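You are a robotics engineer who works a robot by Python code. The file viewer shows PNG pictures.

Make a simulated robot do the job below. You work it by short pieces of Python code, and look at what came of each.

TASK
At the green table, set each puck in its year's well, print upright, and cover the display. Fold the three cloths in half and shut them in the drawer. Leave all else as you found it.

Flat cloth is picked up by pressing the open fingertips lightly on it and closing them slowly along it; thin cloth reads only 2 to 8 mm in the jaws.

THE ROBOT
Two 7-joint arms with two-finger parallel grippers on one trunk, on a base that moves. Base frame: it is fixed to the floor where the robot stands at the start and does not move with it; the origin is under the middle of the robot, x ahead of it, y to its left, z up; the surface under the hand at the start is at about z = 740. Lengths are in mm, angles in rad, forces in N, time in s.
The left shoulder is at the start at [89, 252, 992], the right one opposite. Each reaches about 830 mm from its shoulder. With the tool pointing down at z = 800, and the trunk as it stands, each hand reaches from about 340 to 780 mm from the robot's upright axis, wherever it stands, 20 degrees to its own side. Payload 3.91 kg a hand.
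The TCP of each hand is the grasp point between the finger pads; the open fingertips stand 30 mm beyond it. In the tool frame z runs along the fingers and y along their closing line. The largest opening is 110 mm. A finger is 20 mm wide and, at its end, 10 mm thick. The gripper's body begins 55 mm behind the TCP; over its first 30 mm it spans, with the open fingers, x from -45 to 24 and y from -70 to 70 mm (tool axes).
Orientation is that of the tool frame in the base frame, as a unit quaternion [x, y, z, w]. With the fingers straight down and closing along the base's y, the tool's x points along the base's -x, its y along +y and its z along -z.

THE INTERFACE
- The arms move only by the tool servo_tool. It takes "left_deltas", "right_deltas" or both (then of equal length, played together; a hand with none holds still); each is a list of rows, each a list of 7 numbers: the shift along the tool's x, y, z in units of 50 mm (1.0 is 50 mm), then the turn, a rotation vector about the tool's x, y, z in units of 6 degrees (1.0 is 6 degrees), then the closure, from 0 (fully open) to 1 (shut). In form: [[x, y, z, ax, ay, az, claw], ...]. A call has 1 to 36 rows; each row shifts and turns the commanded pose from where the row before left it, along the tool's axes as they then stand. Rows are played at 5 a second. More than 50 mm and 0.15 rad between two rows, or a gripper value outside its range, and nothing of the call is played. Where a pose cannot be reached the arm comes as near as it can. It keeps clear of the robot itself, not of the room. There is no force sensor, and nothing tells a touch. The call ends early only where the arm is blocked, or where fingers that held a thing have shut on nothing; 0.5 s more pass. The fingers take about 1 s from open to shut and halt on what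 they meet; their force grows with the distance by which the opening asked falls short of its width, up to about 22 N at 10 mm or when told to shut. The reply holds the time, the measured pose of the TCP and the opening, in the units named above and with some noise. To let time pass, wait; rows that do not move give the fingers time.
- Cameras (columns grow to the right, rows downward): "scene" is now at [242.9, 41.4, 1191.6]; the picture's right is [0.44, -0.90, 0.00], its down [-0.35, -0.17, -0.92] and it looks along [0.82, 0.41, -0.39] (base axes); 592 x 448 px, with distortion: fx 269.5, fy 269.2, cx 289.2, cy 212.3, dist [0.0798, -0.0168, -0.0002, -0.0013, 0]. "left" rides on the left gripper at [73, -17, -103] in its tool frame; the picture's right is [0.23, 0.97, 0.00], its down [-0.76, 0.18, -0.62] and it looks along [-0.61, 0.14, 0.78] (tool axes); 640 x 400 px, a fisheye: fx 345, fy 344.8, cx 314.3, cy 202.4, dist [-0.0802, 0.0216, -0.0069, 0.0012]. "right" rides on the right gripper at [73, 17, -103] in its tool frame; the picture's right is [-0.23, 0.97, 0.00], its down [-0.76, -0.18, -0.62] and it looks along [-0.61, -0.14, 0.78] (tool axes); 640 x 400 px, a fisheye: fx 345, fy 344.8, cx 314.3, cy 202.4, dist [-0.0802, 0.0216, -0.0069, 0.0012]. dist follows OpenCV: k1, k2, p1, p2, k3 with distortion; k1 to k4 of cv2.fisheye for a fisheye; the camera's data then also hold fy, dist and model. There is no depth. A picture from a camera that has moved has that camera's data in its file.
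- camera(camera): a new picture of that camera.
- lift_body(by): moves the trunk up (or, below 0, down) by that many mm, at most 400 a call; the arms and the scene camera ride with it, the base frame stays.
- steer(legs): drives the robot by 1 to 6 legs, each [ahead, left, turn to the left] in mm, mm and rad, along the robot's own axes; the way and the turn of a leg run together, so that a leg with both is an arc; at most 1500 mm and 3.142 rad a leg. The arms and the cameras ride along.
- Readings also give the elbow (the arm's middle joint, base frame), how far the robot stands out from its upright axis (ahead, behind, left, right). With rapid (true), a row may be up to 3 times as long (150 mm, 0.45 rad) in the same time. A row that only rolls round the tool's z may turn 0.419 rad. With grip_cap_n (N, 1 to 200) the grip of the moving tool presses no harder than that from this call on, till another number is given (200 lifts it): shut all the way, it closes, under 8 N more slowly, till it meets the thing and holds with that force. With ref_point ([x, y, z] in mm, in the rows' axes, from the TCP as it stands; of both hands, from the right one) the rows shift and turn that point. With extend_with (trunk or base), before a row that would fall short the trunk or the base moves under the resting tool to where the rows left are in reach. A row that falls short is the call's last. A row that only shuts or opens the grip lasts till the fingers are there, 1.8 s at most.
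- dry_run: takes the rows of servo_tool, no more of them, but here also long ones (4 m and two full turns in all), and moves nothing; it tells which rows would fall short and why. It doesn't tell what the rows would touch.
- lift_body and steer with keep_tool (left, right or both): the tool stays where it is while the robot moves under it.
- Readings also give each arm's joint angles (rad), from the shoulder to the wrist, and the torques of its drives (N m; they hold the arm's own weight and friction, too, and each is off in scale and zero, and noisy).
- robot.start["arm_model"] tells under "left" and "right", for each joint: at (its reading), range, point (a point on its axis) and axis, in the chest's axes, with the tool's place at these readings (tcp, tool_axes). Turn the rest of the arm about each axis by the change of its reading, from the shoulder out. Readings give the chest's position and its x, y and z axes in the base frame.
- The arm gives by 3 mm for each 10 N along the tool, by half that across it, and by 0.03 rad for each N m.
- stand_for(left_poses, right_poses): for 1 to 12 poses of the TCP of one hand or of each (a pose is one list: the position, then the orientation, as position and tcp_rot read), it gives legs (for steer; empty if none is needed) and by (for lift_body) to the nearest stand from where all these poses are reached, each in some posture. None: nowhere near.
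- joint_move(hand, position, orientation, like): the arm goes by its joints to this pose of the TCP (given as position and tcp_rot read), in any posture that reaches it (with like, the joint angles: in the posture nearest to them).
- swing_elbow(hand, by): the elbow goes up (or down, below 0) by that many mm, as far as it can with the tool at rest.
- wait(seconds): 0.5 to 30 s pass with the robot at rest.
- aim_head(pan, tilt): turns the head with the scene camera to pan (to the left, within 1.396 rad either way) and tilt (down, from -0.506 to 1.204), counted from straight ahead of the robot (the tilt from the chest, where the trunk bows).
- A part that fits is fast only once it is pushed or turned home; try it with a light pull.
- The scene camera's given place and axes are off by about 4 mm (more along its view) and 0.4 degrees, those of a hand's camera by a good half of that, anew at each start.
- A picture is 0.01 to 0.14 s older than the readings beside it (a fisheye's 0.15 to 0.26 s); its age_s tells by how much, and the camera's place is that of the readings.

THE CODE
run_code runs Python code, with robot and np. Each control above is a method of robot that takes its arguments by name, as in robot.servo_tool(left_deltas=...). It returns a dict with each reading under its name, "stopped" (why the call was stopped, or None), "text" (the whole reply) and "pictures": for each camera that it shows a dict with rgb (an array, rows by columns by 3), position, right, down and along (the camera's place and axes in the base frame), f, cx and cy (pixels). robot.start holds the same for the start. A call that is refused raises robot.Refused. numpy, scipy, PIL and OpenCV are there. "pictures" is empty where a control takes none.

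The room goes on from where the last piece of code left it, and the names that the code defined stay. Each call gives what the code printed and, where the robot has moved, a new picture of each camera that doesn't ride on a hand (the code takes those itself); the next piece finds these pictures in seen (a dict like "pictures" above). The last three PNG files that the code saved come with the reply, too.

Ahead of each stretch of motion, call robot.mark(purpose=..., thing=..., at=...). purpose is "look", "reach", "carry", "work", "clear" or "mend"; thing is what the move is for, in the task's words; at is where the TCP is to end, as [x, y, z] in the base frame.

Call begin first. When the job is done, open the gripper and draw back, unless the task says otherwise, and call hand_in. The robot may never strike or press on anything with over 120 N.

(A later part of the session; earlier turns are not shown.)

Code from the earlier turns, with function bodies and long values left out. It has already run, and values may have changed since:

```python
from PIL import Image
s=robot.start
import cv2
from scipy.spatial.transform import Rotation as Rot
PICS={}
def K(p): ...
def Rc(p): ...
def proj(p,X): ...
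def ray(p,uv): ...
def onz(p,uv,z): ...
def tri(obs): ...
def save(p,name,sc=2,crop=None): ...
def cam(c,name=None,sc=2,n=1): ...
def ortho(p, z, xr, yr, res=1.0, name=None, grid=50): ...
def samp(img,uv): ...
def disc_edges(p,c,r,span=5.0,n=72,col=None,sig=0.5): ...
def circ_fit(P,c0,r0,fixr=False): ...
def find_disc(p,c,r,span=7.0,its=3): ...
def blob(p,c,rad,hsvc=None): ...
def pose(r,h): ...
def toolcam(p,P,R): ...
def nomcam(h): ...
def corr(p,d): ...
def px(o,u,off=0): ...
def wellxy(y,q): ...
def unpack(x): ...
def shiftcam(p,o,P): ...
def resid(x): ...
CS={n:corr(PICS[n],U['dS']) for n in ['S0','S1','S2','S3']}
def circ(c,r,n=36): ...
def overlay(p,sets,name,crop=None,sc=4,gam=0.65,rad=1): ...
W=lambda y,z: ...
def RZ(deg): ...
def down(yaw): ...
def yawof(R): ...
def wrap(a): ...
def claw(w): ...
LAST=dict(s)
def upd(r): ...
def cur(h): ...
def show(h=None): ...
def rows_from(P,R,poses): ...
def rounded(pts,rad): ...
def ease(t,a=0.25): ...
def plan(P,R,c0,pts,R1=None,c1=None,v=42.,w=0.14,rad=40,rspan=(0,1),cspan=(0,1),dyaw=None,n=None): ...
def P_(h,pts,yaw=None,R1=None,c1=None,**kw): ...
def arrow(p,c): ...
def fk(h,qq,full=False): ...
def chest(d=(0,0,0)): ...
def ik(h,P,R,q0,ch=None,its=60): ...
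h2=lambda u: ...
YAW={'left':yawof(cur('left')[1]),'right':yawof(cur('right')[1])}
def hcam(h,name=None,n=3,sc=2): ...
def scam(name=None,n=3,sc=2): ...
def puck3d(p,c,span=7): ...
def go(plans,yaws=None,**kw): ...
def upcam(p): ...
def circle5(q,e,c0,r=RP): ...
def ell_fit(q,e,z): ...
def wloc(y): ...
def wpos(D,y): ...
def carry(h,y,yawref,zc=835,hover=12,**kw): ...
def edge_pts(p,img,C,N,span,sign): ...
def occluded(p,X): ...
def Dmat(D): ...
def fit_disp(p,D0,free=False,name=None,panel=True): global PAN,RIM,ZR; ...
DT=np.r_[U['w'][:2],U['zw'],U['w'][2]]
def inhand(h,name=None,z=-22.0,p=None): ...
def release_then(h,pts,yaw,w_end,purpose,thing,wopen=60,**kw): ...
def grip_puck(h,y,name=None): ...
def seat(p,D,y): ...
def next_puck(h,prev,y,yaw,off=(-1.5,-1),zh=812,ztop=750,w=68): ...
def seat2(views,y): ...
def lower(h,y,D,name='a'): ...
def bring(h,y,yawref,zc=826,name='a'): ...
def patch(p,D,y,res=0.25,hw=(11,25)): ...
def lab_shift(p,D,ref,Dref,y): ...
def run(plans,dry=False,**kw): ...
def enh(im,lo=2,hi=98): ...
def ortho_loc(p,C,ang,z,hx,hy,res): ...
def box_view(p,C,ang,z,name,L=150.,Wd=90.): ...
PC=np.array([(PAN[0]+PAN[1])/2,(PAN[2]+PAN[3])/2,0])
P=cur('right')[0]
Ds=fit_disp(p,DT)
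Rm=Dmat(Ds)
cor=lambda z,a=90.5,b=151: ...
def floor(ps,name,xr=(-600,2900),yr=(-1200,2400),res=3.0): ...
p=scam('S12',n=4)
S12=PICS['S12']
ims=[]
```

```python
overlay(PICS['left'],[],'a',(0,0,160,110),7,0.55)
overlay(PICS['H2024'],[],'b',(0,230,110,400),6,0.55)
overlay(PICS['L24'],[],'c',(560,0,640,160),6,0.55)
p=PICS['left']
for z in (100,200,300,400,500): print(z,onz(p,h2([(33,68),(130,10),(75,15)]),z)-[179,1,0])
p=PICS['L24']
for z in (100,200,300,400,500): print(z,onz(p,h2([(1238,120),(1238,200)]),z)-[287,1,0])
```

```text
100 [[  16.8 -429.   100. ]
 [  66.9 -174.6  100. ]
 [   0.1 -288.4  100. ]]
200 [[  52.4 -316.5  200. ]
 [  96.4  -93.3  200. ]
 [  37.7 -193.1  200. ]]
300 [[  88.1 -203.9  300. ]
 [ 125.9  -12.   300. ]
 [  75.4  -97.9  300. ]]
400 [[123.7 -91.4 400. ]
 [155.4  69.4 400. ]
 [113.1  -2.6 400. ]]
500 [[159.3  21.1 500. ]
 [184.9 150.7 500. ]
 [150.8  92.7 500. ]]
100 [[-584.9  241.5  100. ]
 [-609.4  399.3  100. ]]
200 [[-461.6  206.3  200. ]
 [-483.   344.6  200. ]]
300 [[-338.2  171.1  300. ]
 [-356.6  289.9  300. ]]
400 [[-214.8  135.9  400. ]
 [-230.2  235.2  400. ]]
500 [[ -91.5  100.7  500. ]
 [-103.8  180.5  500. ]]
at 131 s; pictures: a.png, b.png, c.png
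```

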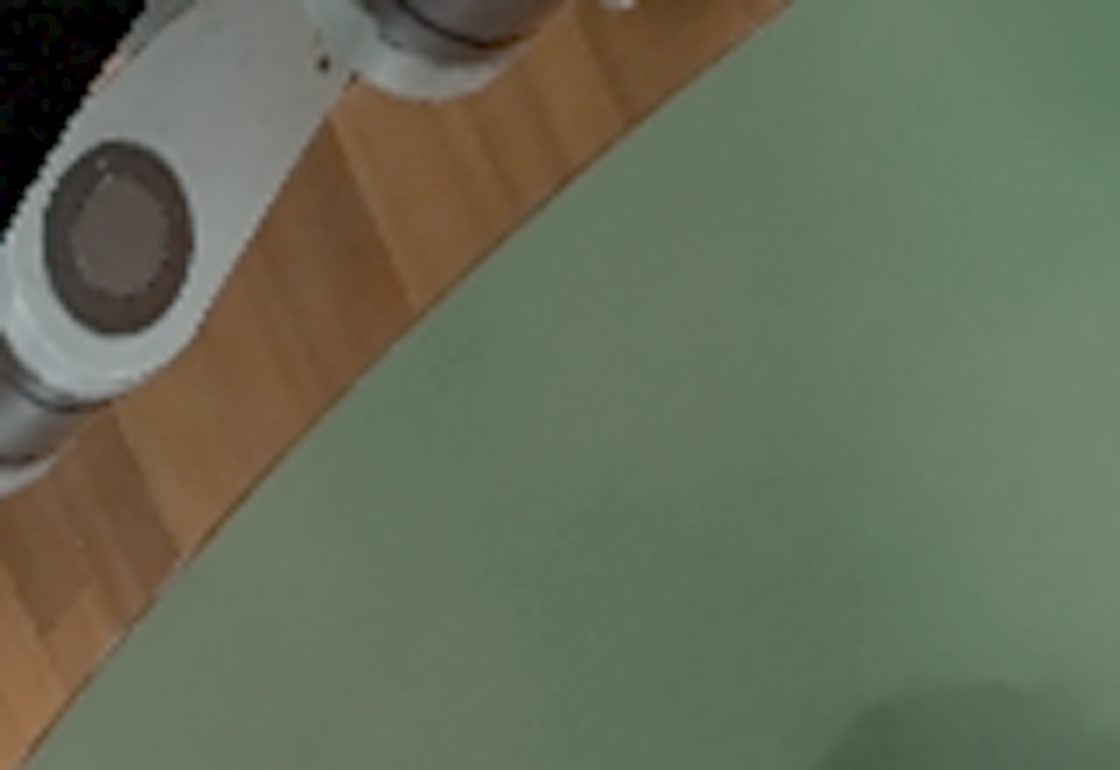

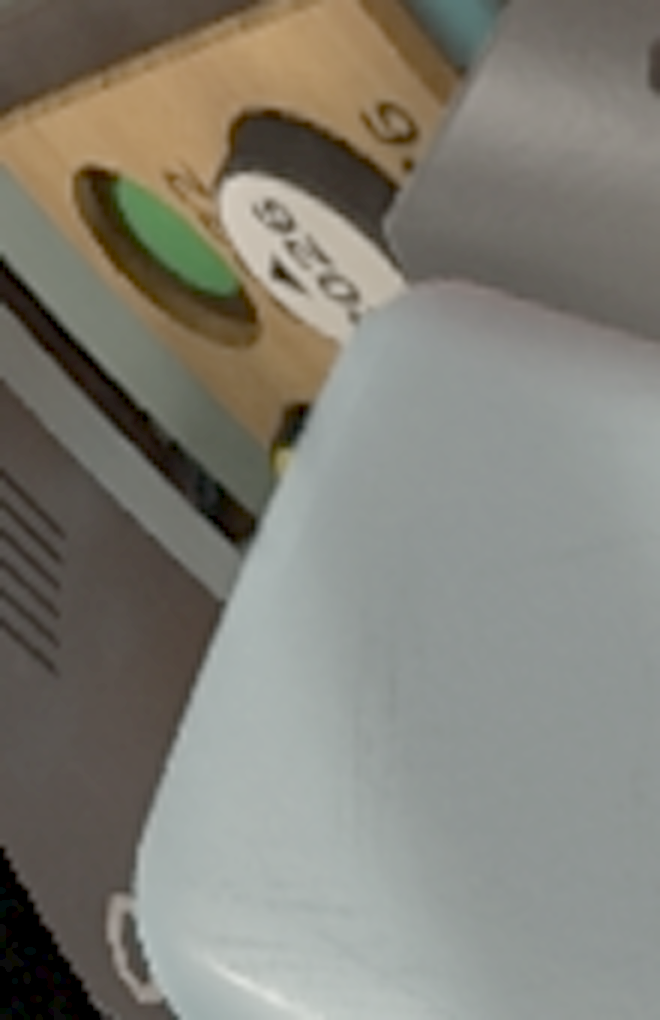

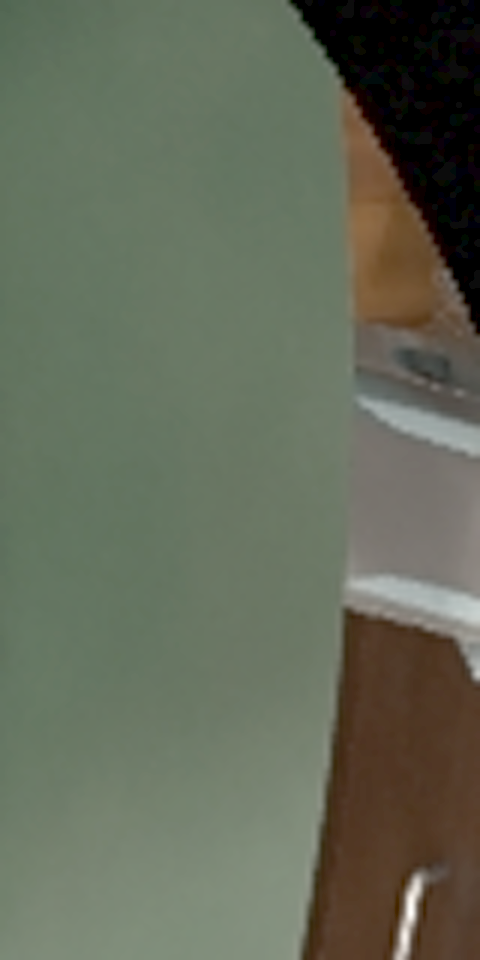

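```python
TH=0.090
def uv2xy(u,v): return np.array([u*np.cos(TH)-v*np.sin(TH),u*np.sin(TH)+v*np.cos(TH)])
def xy2uv(x,y): return np.array([x*np.cos(TH)+y*np.sin(TH),-x*np.sin(TH)+y*np.cos(TH)])
def leg_to(p0,p1):
    """constant-twist leg from pose p0 to p1 (x,y,heading)"""
    d=np.array(p1[:2])-p0[:2]; c,s_=np.cos(p0[2]),np.sin(p0[2]); b=np.array([c*d[0]+s_*d[1],-s_*d[0]+c*d[1]]); t=p1[2]-p0[2]
    if abs(t)>1e-6:
        V=np.array([[np.sin(t),-(1-np.cos(t))],[1-np.cos(t),np.sin(t)]])/t; b=np.linalg.solve(V,b)
    return [float(b[0]),float(b[1]),float(t)]
HEAD=[0.0]
def base():
    b=np.array(LAST['robot x, y, heading'],float); b[2]=HEAD[0]+np.radians(wrap(np.degrees(b[2]-HEAD[0]))); return b
def drive(way,**kw):
    p=base(); legs=[]
    for u,v,hd in way:
        q=np.r_[uv2xy(u,v),TH+np.radians(hd)]; legs.append(leg_to(p,q)); p=q
    t0=LAST['time_s']; r=upd(robot.steer(legs=legs,**kw)); dh=p[2]-HEAD[0]; HEAD[0]=p[2]; b=base(); HEAD[0]=b[2]
    for h in YAW:
        ref=YAW[h]+(0 if kw.get('keep_tool') in (h,'both') else np.degrees(dh)); YAW[h]=ref+wrap(yawof(cur(h)[1])-ref)
    print('legs',np.round(legs,2).tolist(),'now u,v',xy2uv(*b[:2]),'heading to room %.1f'%np.degrees(b[2]-TH),'took %.1f'%(LAST['time_s']-t0),'stopped',r['stopped'],'out',LAST['stands out'])
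    extra=[l for l in r['text'].split('\n') if l.split(':')[0] not in s and 'allow a turn' not in l]
    if extra: print(extra)
    return r
robot.mark(purpose='clear',thing='left elbow, for the way round to the drawer',at=[725,95,925])
go({'left':P_('left',[[725,95,925]],yaw=0)},{'left':0}); print(LAST['stands out'],LAST['left_elbow'])
robot.mark(purpose='reach',thing='cloths and drawer, round the table',at=[520,670,925])
drive([(142,95,0),(142,500,0)])
p=scam('S13',n=3)
```

```text
left rows 9 at [724.4  94.8 926.3] err [-0.6 -0.2  1.3] rot err deg [-0.3 -0.   0. ] w 67.5 q [2.44, 0.532, -1.447, 1.977, 1.857, -1.705, 1.48]
[490.0, 320.0, 460.0, 540.0] [668.0, 395.1, 1065.1]
legs [[-149.35, 113.62, 0.09], [-0.0, 405.0, 0.0]] now u,v [137.7 500.8] heading to room 0.1 took 5.2 stopped None out [490.0, 320.0, 460.0, 540.0]
at 138 s; pictures: scene, S13.png
```

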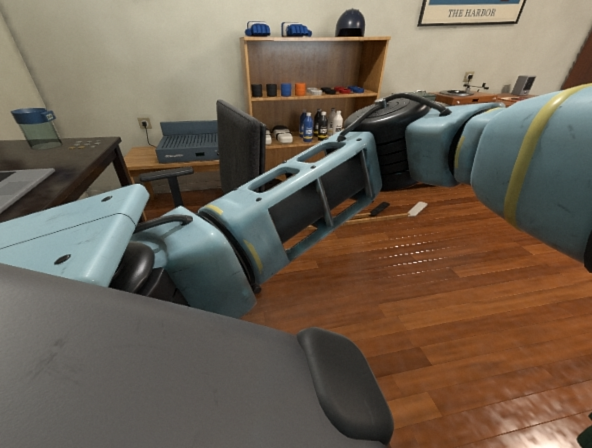

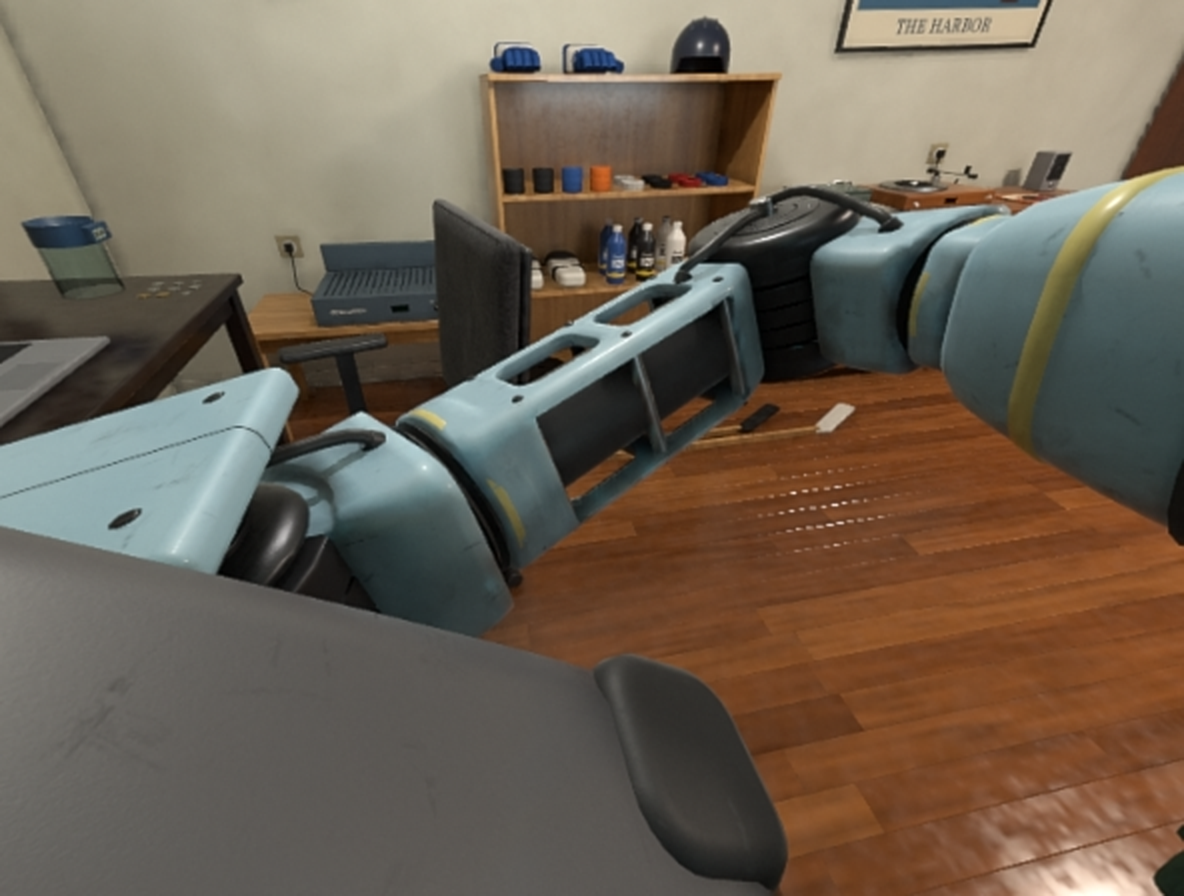

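```python
S13=PICS['S13']
X,res=tri([(S13,h2((240,276))),(S12,h2((157,239)))]); print('desk corner',X,res,xy2uv(*X[:2]))
for q in onz(S13,h2([(95,392),(0,470)]),X[2]): print('desk edge?',xy2uv(*q[:2]))
X,res=tri([(S13,h2((530,252))),(S12,h2((371,200))),(CS['S3'],h2((247,205)))]); print('chair back',X,res,xy2uv(*X[:2]))
print('wheel',xy2uv(*onz(S13,h2((514,580)),30)[0,:2]))
overlay(S13,[np.array([[*uv2xy(-215,v),745] for v in range(900,2200,30)])],'a',(0,80,200,280),5,0.6,2)
```

```text
desk corner [-434.  2194.7  735.8] [1.6 1.6] [-235.  2224.8]
desk edge? [-270.7 1560.8]
desk edge? [-277.2 1342.9]
chair back [ 304.1 1528.3  950.9] [1.8 0.7 2. ] [ 440.2 1494.7]
wheel [ 376.9 1651.1]
at 138 s; pictures: a.png
```

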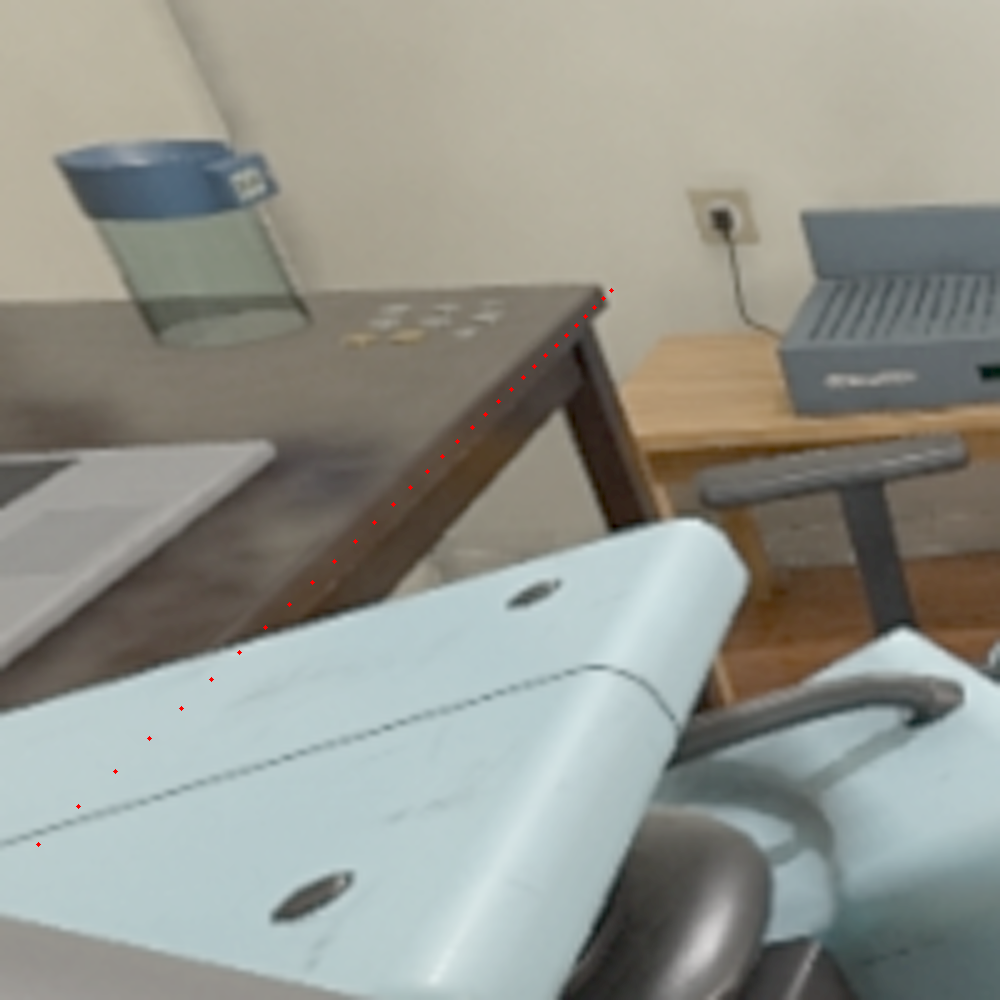

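```python
robot.mark(purpose='reach',thing='cloths and drawer, round the table',at=[1310,330,925])
upd(robot.aim_head(pan=0.0,tilt=0.8))
way=[(142,845,0),(230,895,0),(850,925,0),(1400,860,-70),(1640,500,-135)]
drive(way)
p=scam('S14',n=6); show()
```

```text
legs [[4.7, 344.44, -0.0], [88.0, 50.0, 0.0], [620.0, 30.0, 0.0], [519.53, 279.27, -1.22], [316.21, 329.62, -1.13]] now u,v [1653.5  510.6] heading to room -133.8 took 13.7 stopped None out [490.0, 320.0, 460.0, 540.0]
['cut short: leg 4, 5']
left [1399.7  255.6  926.4] yaw -128.8 z-axis [-0.005, 0.002, -1.0] w 67.5 q [2.438, 0.534, -1.447, 1.981, 1.855, -1.703, 1.48] elbow [1669.1, 111.0, 1065.0]
right [1221.1  456.9  900.6] yaw -123.9 z-axis [-0.004, -0.0, -1.0] w 50.3 q [2.318, 0.785, -1.344, 2.251, 1.827, -1.758, 1.414] elbow [1021.1, 681.9, 1027.0]
t 153.6 stopped None chest [1553.8, 600.0, 1002.7] base [1600.9, 657.1, -2.246]
at 154 s; pictures: scene, S14.png
```

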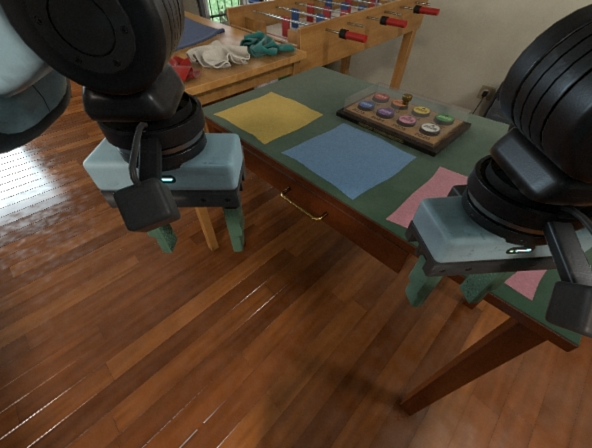

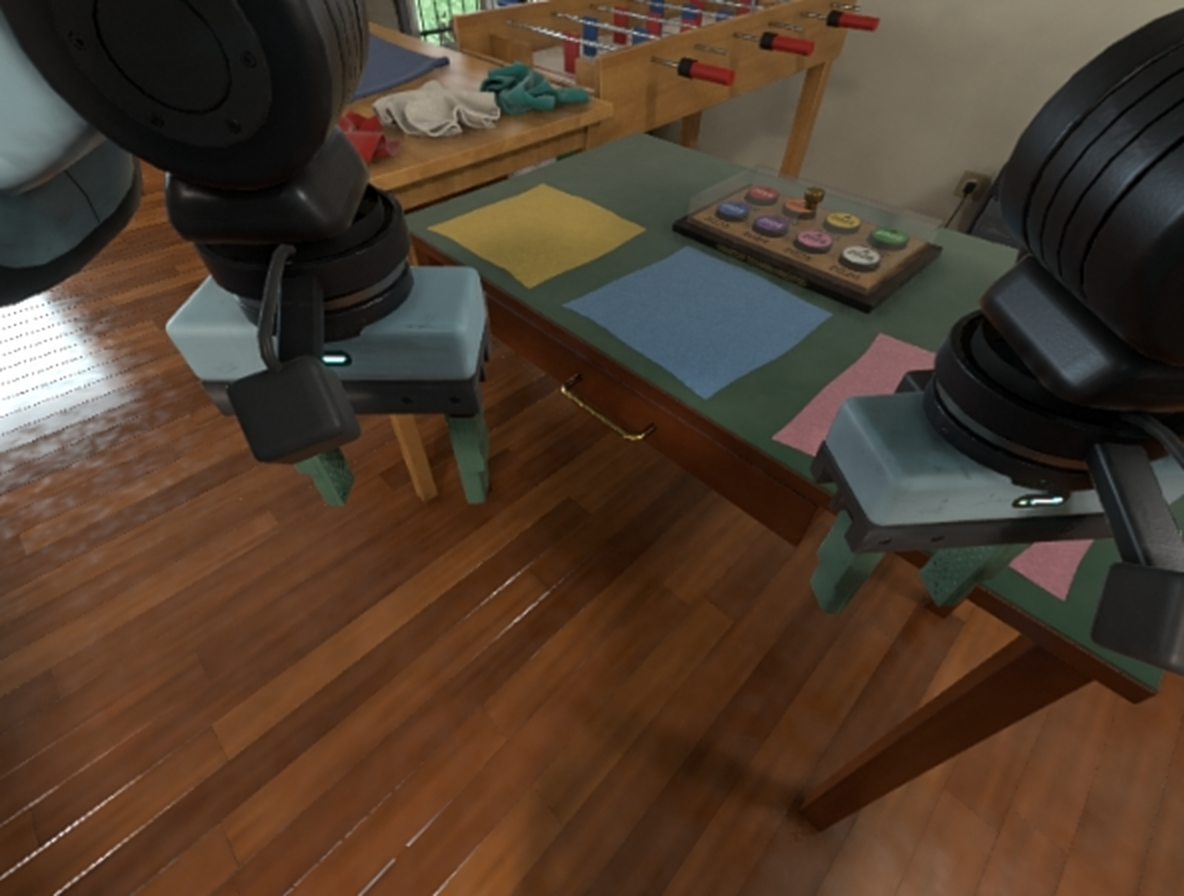

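```python
print(LAST['text'][-500:])
RT=RZ(np.degrees(TH))
def Wd(u,v,z): return RT@np.array([u,v,z],float)
def Uv(X): return np.array(X)@RT
def top(p,z,ur,vr,res=1.0,name=None,grid=50,gam=0.8):
    """as seen from the drawer side: up = -u, right = +v"""
    us=np.arange(ur[0],ur[1],res); vs=np.arange(vr[0],vr[1],res); A,B=np.meshgrid(us,vs,indexing='ij')
    uv=proj(p,np.c_[A.ravel(),B.ravel(),np.full(A.size,z)]@RT.T).astype(np.float32)
    im=cv2.remap(p['rgb'],uv[:,0].reshape(A.shape),uv[:,1].reshape(A.shape),cv2.INTER_CUBIC)
    if name:
        g=np.ascontiguousarray((255*(im/255.)**gam).astype(np.uint8))
        for a in range(int(np.ceil(ur[0]/grid))*grid,int(ur[1]),grid):
            r=int(round((a-ur[0])/res)); cv2.putText(g,str(a),(2,r+4),0,0.4,(255,255,255),1)
            for b in range(int(np.ceil(vr[0]/grid))*grid,int(vr[1]),grid): cv2.drawMarker(g,(int(round((b-vr[0])/res)),r),(255,255,255),0,5,1)
        for b in range(int(np.ceil(vr[0]/grid))*grid,int(vr[1]),grid): cv2.putText(g,str(b),(int(round((b-vr[0])/res))-14,12),0,0.4,(255,255,255),1)
        Image.fromarray(g).save(name+'.png')
    return im
def front(p,u,zr,vr,res=0.6,name='a',grid=50):
    zs=np.arange(zr[1],zr[0],-res); vs=np.arange(vr[0],vr[1],res); A,B=np.meshgrid(zs,vs,indexing='ij')
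    uv=proj(p,np.c_[np.full(A.size,u),B.ravel(),A.ravel()]@RT.T).astype(np.float32)
    g=cv2.remap(p['rgb'],uv[:,0].reshape(A.shape),uv[:,1].reshape(A.shape),cv2.INTER_CUBIC); g=np.ascontiguousarray((255*(g/255.)**0.55).astype(np.uint8))
    for a in range(int(np.ceil(zr[0]/grid))*grid,int(zr[1]),grid):
        r=int(round((zr[1]-a)/res)); cv2.putText(g,str(a),(2,r+4),0,0.4,(255,255,255),1)
        for b in range(int(np.ceil(vr[0]/grid))*grid,int(vr[1]),grid): cv2.drawMarker(g,(int(round((b-vr[0])/res)),r),(255,255,255),0,5,1)
    for b in range(int(np.ceil(vr[0]/grid))*grid,int(vr[1]),grid): cv2.putText(g,str(b),(int(round((b-vr[0])/res))-14,12),0,0.4,(255,255,255),1)
    Image.fromarray(g).save(name+'.png')
S14=PICS['S14']
top(S14,740,(550,1200),(-620,620),0.9,'a'); front(S14,1092,(540,780),(-420,420),0.6,'b'); top(PICS['S7'],740,(550,1200),(-620,620),0.9,'c')
print('wood table leg',Uv(onz(S14,h2((428,500)),0)),'green leg',Uv(onz(S14,h2((818,825)),0)))
```

```text
0.3
right_joint angles: [2.318, 0.785, -1.344, 2.251, 1.827, -1.758, 1.414]
right_joint torques: [14.75, -0.73, 6.74, -1.43, -0.17, -0.19, -0.03]
right_elbow: [1021.1, 681.9, 1027.0]
trunk travel left (down, up): [-250.0, 265.0]
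robot x, y, heading: [1600.9, 657.1, -2.246]
stands out: [490.0, 320.0, 460.0, 540.0]
chest position: [1553.8, 600.0, 1002.7]
chest axes: [[-0.5055, -0.6288, -0.5909], [0.7793, -0.6267, 0.0001], [-0.3703, -0.4604, 0.8068]]
head pan, tilt: [0.0, 0.799]
cut short: leg 4, 5
wood table leg [[1174.4 -544.7    0. ]] green leg [[1065.3  492.3    0. ]]
at 154 s; pictures: a.png, b.png, c.png
```

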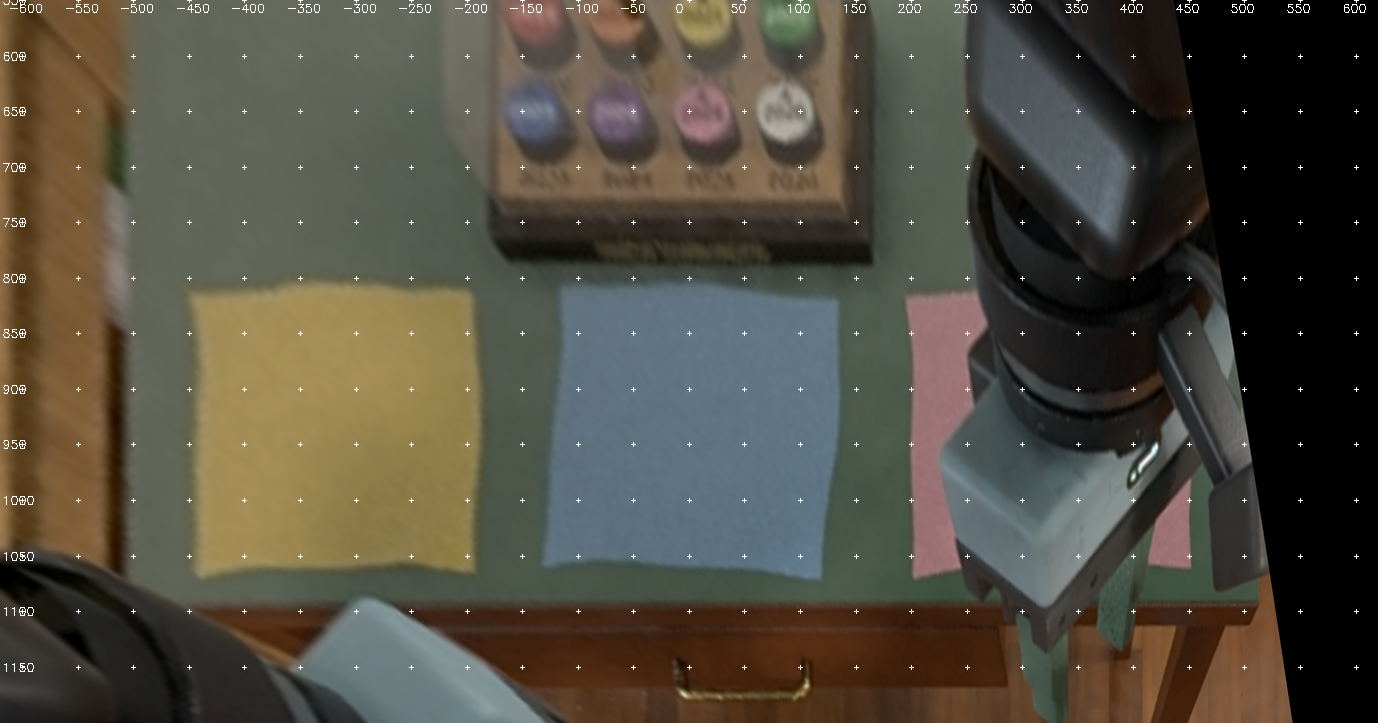

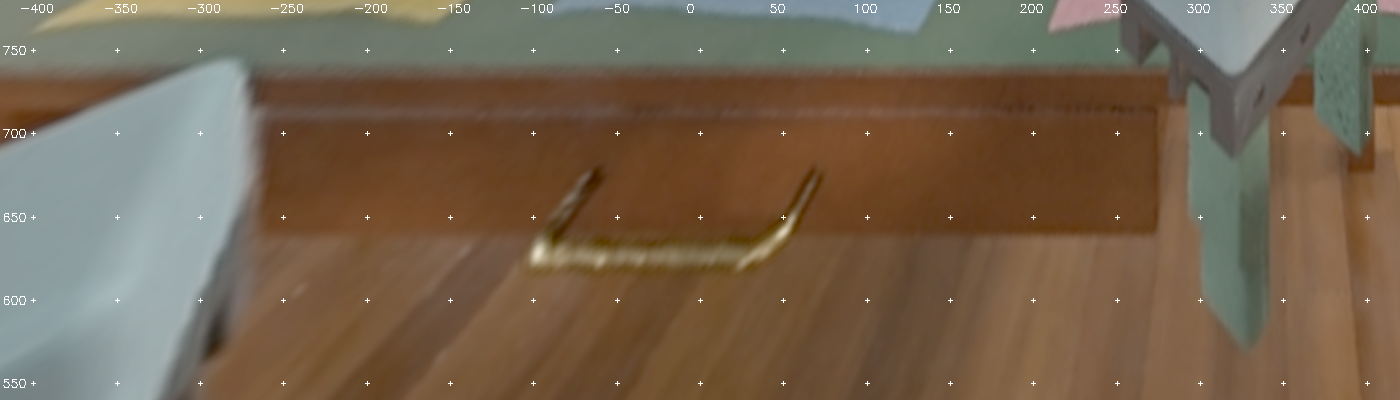

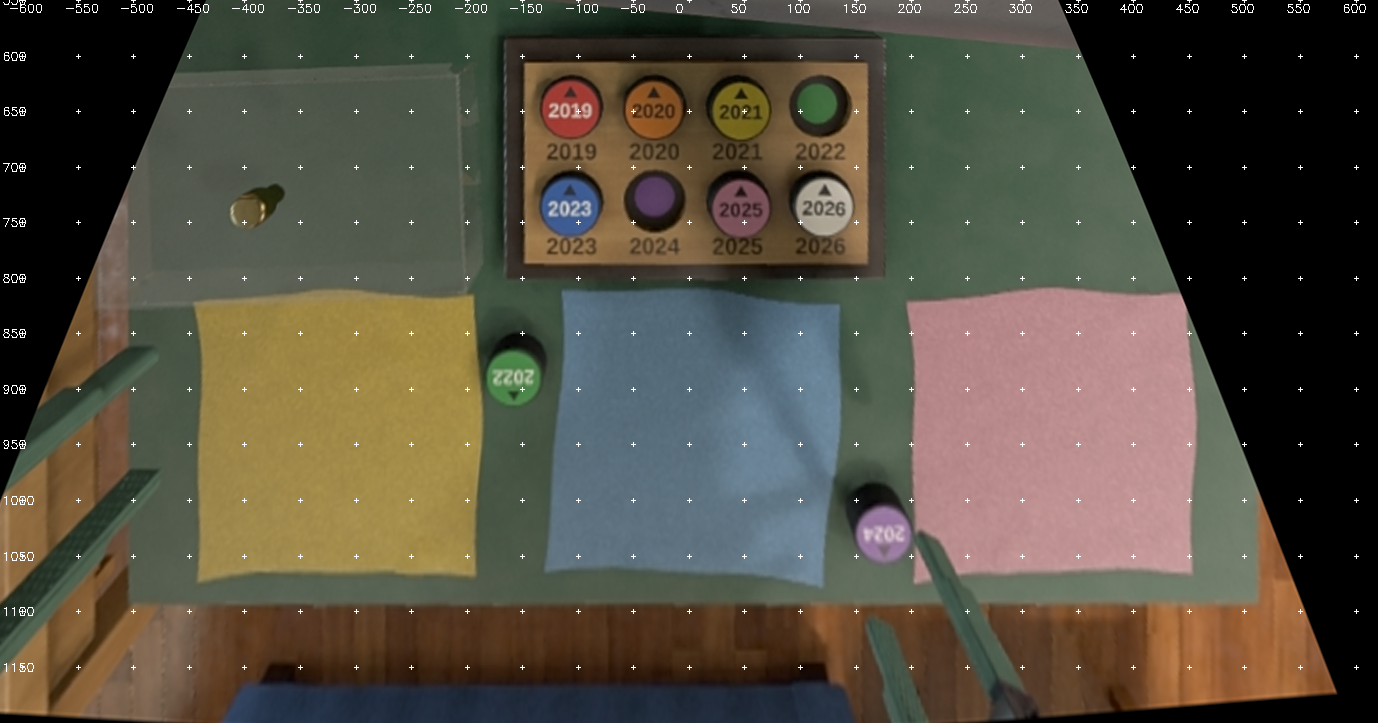

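```python
robot.mark(purpose='reach',thing='drawer',at=Wd(1310,105,926).round().tolist())
drive([(1750,200,-180)])
p=scam('S15',n=8); show()
top(p,740,(550,1250),(-620,620),0.9,'a'); front(p,1092,(540,780),(-420,420),0.6,'b')
```

```text
legs [[33.85, 332.45, -0.81]] now u,v [1747.8  207.3] heading to room -179.6 took 3.5 stopped None out [490.0, 320.0, 460.0, 540.0]
left [1295.9  224.3  926.1] yaw -174.3 z-axis [-0.002, 0.004, -1.0] w 67.5 q [2.438, 0.534, -1.447, 1.981, 1.855, -1.703, 1.48] elbow [1381.9, -69.1, 1064.9]
right [1314.1  492.4  900.7] yaw -169.4 z-axis [-0.002, 0.004, -1.0] w 50.3 q [2.318, 0.785, -1.344, 2.251, 1.827, -1.758, 1.414] elbow [1335.0, 792.9, 1027.0]
t 157.1 stopped None chest [1649.7, 355.8, 1002.7] base [1722.1, 363.6, -3.045]
at 157 s; pictures: scene, S15.png, a.png, b.png
```

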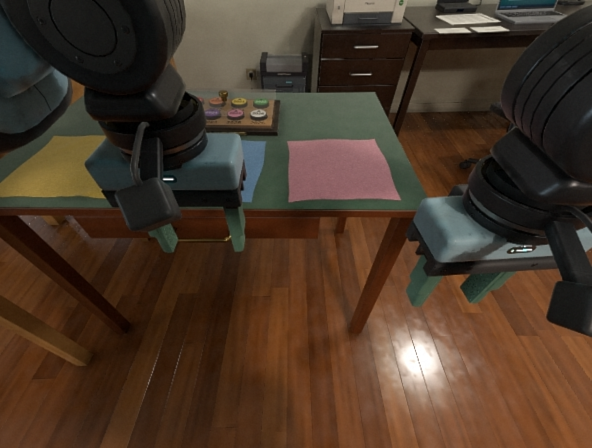

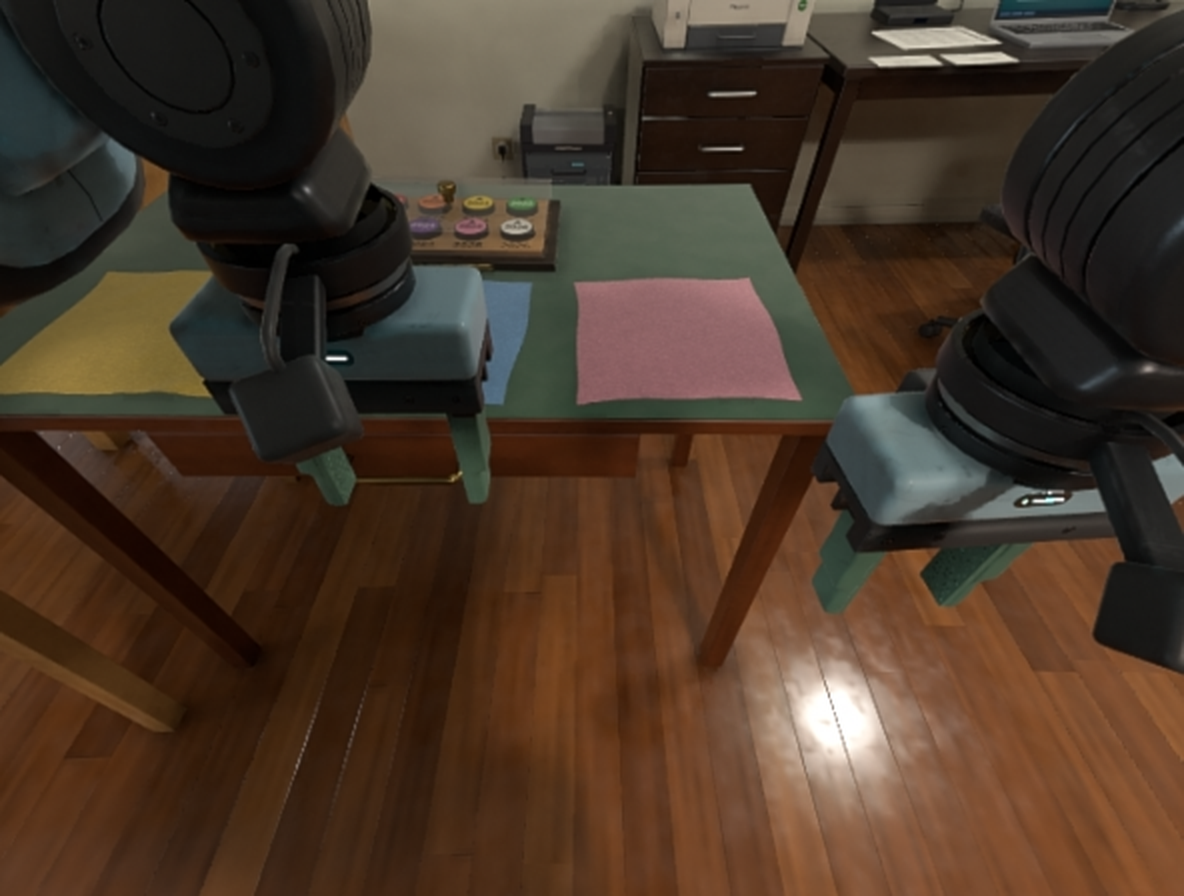

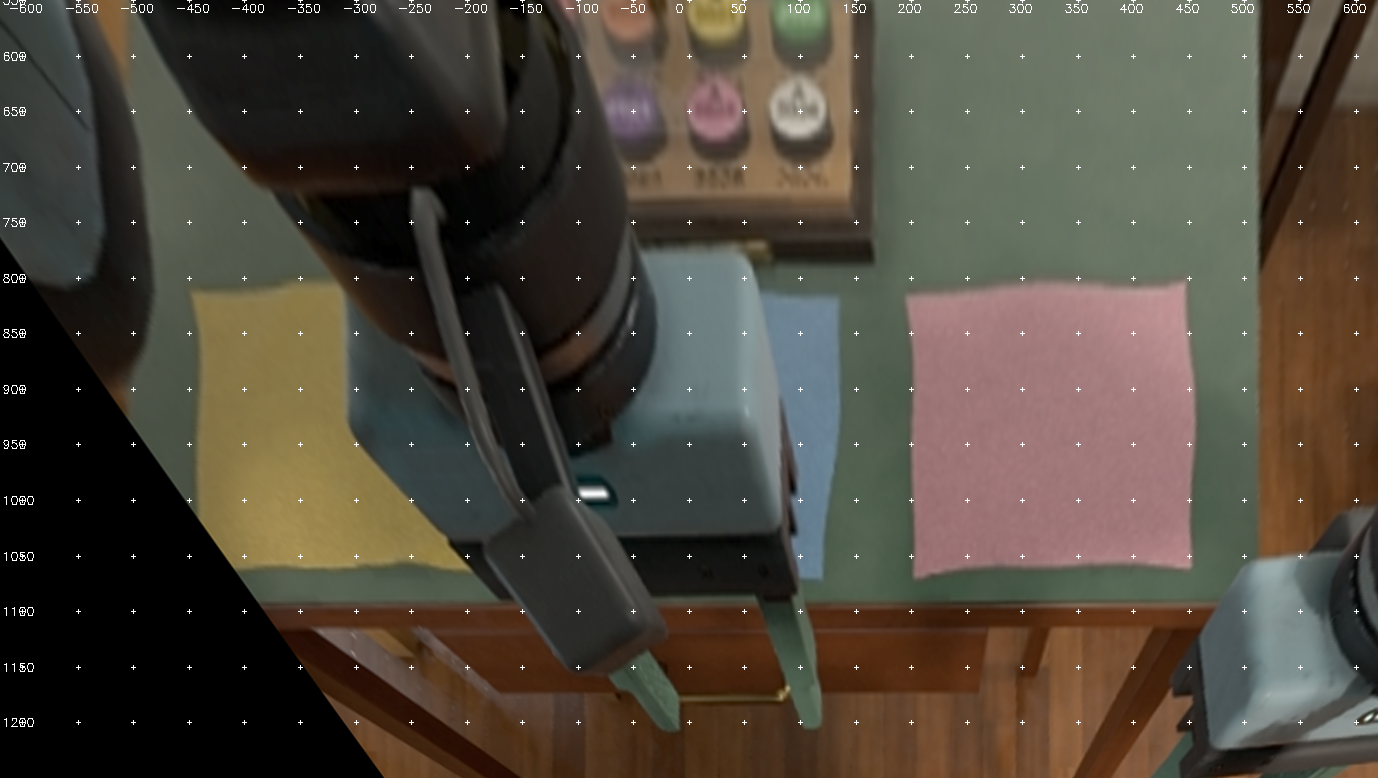

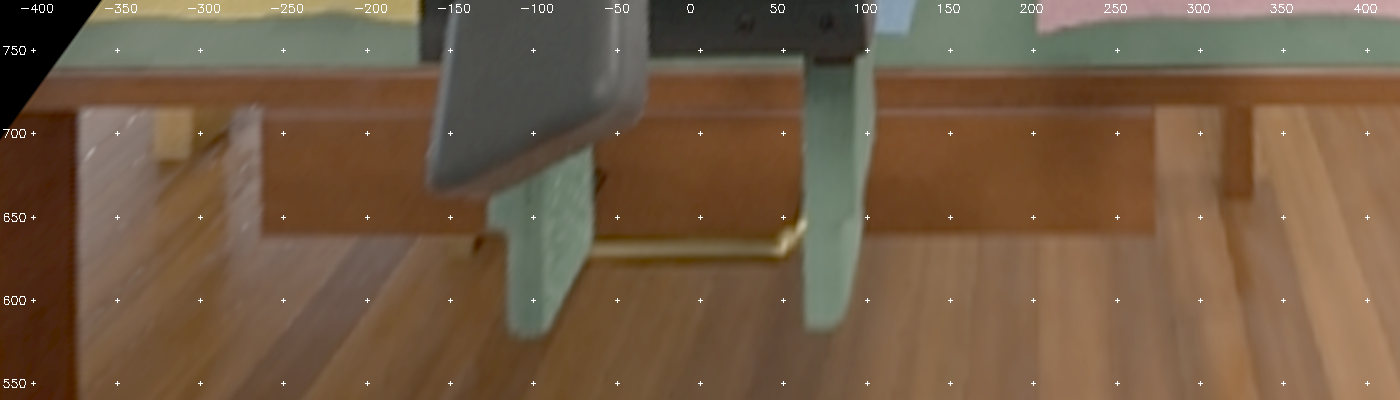

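```python
H0=np.degrees(TH)-180
def tiltR(yawrel,lean): return Rot.from_rotvec(RT[:,1]*np.radians(lean)).as_matrix()@down(H0+yawrel)
def show_uv(h=None):
    for hh in ([h] if h else ['left','right']):
        P,R=cur(hh); print(hh,'uvz',Uv(P),'z-axis',np.round(Uv(R[:,2]),3).tolist(),'yawrel %.1f'%wrap(yawof(R)-H0),'w',LAST[hh+'_gripper_width'],'q',LAST[hh+'_joint angles'],'tq',LAST[hh+'_joint torques'])
RH=tiltR(-90,22); BAR=Wd(1130,5,672); T=BAR-RH[:,2]*72
ps=P_('left',[T-RH[:,2]*70,T],yaw=H0-90,R1=RH,c1=claw(34),rad=70,rspan=(0,0.9))
r=run({'left':ps},dry=True)
if 'every row' in r['text']:
    robot.mark(purpose='reach',thing='drawer handle',at=T.round().tolist())
    go({'left':ps},{'left':H0-90}); show_uv('left'); p=hcam('left','HD',n=4); scam('S16')
```

```text
every row is in reach
left rows 18 at [1151.7  109.1  738.4] err [-0.1  0.1 -0.4] rot err deg [ 0.1 -0.2  0.2] w 34.7 q [2.143, 0.726, -1.721, 1.808, 1.126, -1.232, -0.393]
left uvz [1156.8    5.1  738.4] z-axis [-0.371, 0.001, -0.929] yawrel -89.8 w 34.7 q [2.143, 0.726, -1.721, 1.808, 1.126, -1.232, -0.393] tq [16.23, -0.75, 9.3, 0.75, -0.3, -0.17, -0.09]
at 161 s; pictures: scene, HD.png, S16.png
```

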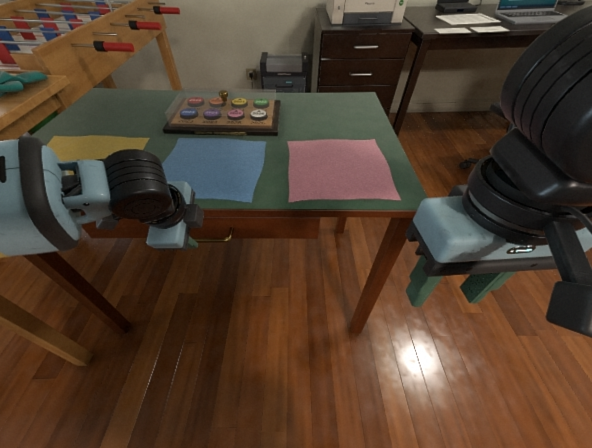

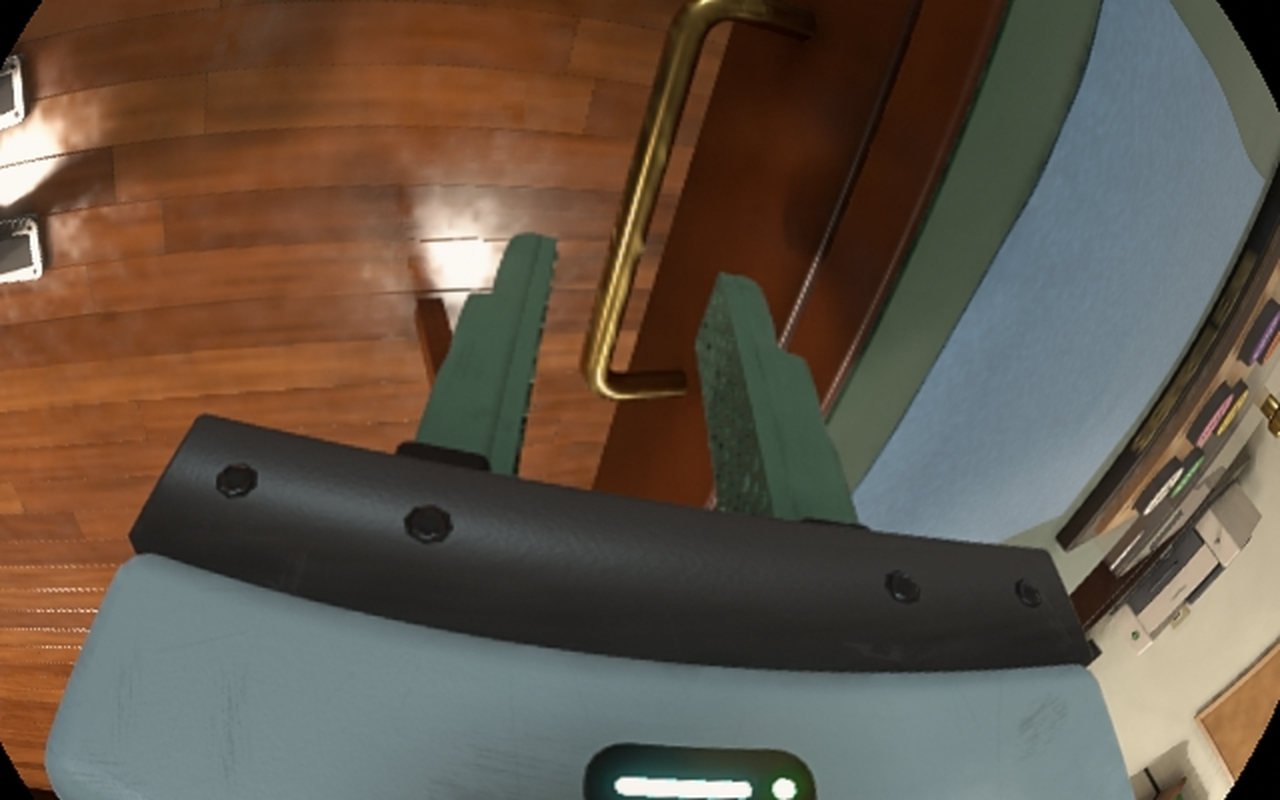

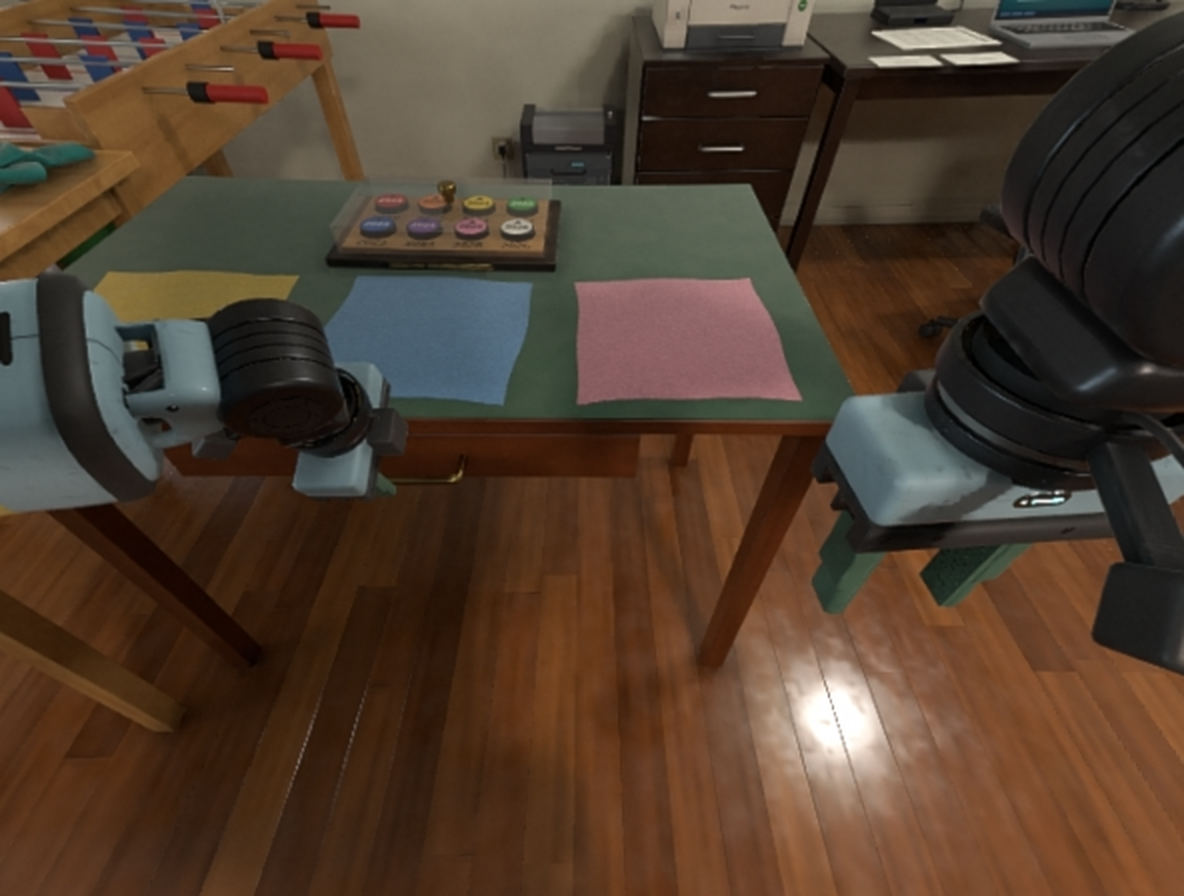

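```python
p=PICS['HD']; b=base()
def rel(X):
    X=np.atleast_2d(X)-[b[0],b[1],0]; return X@RZ(np.degrees(b[2]))
for z in (664,668,672,676):
    print(z,'post roots',Uv(onz(p,h2([(811,23),(686,383)]),z)).round(1).tolist(),'bar',Uv(onz(p,h2([(673,80),(636,220),(599,360)]),z)).round(1).tolist())
print('scene: post root on u=1092, bar', [Uv(onz(PICS['S16'],h2([(464,456),(420,481)]),z)).round(1).tolist() for z in (674,678)])
for z in (0,30,100,200): print(z,rel(onz(p,h2([(20,58),(22,122),(36,218),(41,274)]),z)).round(0).tolist())
overlay(p,[],'a',(0,10,100,160),7,0.8)
```

```text
664 post roots [[1085.8, -63.1, 664.0], [1086.9, 71.0, 664.0]] bar [[1124.0, -35.9, 664.0], [1123.5, 8.0, 664.0], [1123.5, 59.0, 664.0]]
668 post roots [[1088.9, -63.2, 668.0], [1089.9, 67.6, 668.0]] bar [[1126.1, -36.7, 668.0], [1125.7, 6.1, 668.0], [1125.7, 55.9, 668.0]]
672 post roots [[1092.0, -63.4, 672.0], [1093.0, 64.2, 672.0]] bar [[1128.3, -37.5, 672.0], [1127.8, 4.3, 672.0], [1127.8, 52.8, 672.0]]
676 post roots [[1095.0, -63.5, 676.0], [1096.0, 60.8, 676.0]] bar [[1130.4, -38.2, 676.0], [1130.0, 2.4, 676.0], [1130.0, 49.7, 676.0]]
scene: post root on u=1092, bar [[[1090.1, 69.8, 674.0], [1127.4, 26.8, 674.0]], [[1093.6, 70.9, 678.0], [1130.6, 28.3, 678.0]]]
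0 [[87.0, 162.0, 0.0], [87.0, 75.0, 0.0], [94.0, -65.0, 0.0], [85.0, -151.0, 0.0]]
30 [[103.0, 166.0, 30.0], [103.0, 82.0, 30.0], [110.0, -53.0, 30.0], [102.0, -136.0, 30.0]]
100 [[141.0, 176.0, 100.0], [142.0, 98.0, 100.0], [148.0, -25.0, 100.0], [140.0, -100.0, 100.0]]
200 [[196.0, 189.0, 200.0], [196.0, 122.0, 200.0], [201.0, 16.0, 200.0], [195.0, -49.0, 200.0]]
at 161 s; pictures: a.png
```

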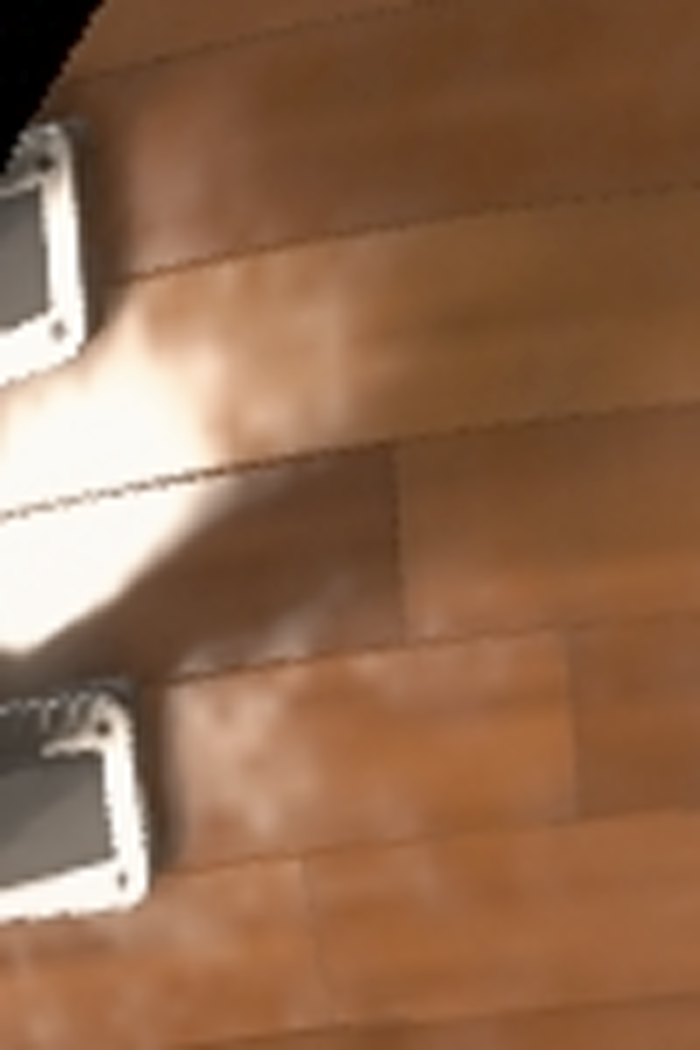

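```python
BAR=Wd(1128,1,672); T=BAR-RH[:,2]*15; P,R=cur('left')
ps=P_('left',[T-RH[:,2]*40,T],yaw=H0-90,R1=RH,c1=claw(29),rad=10,v=18,cspan=(0,0.4)); ps+=[ps[-1],(T,RH,1.0)]
robot.mark(purpose='reach',thing='drawer handle',at=T.round().tolist())
go({'left':ps},grip_cap_n=200); show_uv('left'); hcam('left','a')
if 6<LAST['left_gripper_width']<16:
    robot.mark(purpose='work',thing='drawer',at=(T+RT[:,0]*240).round().tolist())
    go({'left':[(T+RT[:,0]*d,RH,1.0) for d in (3,8,15,25)]}); show_uv('left'); hcam('left','b')
```

```text
left rows 7 at [1128.7  102.6  686.3] err [-0.2 -0.3  0.4] rot err deg [ 0.1  0.2 -0.2] w 9.8 q [2.046, 0.675, -1.738, 1.662, 1.061, -1.126, -0.443]
left uvz [1133.4    0.7  686.3] z-axis [-0.378, 0.004, -0.926] yawrel -90.2 w 9.8 q [2.046, 0.675, -1.738, 1.662, 1.061, -1.126, -0.443] tq [16.64, 0.36, 8.43, 0.89, -0.09, -0.07, -0.18]
left rows 4 at [1150.6  104.8  686. ] err [-3.2 -0.3  0.1] rot err deg [-0.1  0.8  0.1] w 9.8 q [2.056, 0.714, -1.763, 1.766, 1.016, -1.145, -0.363]
left uvz [1155.4    1.   686. ] z-axis [-0.387, -0.001, -0.922] yawrel -89.9 w 9.8 q [2.056, 0.714, -1.763, 1.766, 1.016, -1.145, -0.363] tq [15.18, 0.03, 6.17, 4.1, 1.12, -0.72, -0.29]
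at 164 s; pictures: scene, a.png, b.png
```

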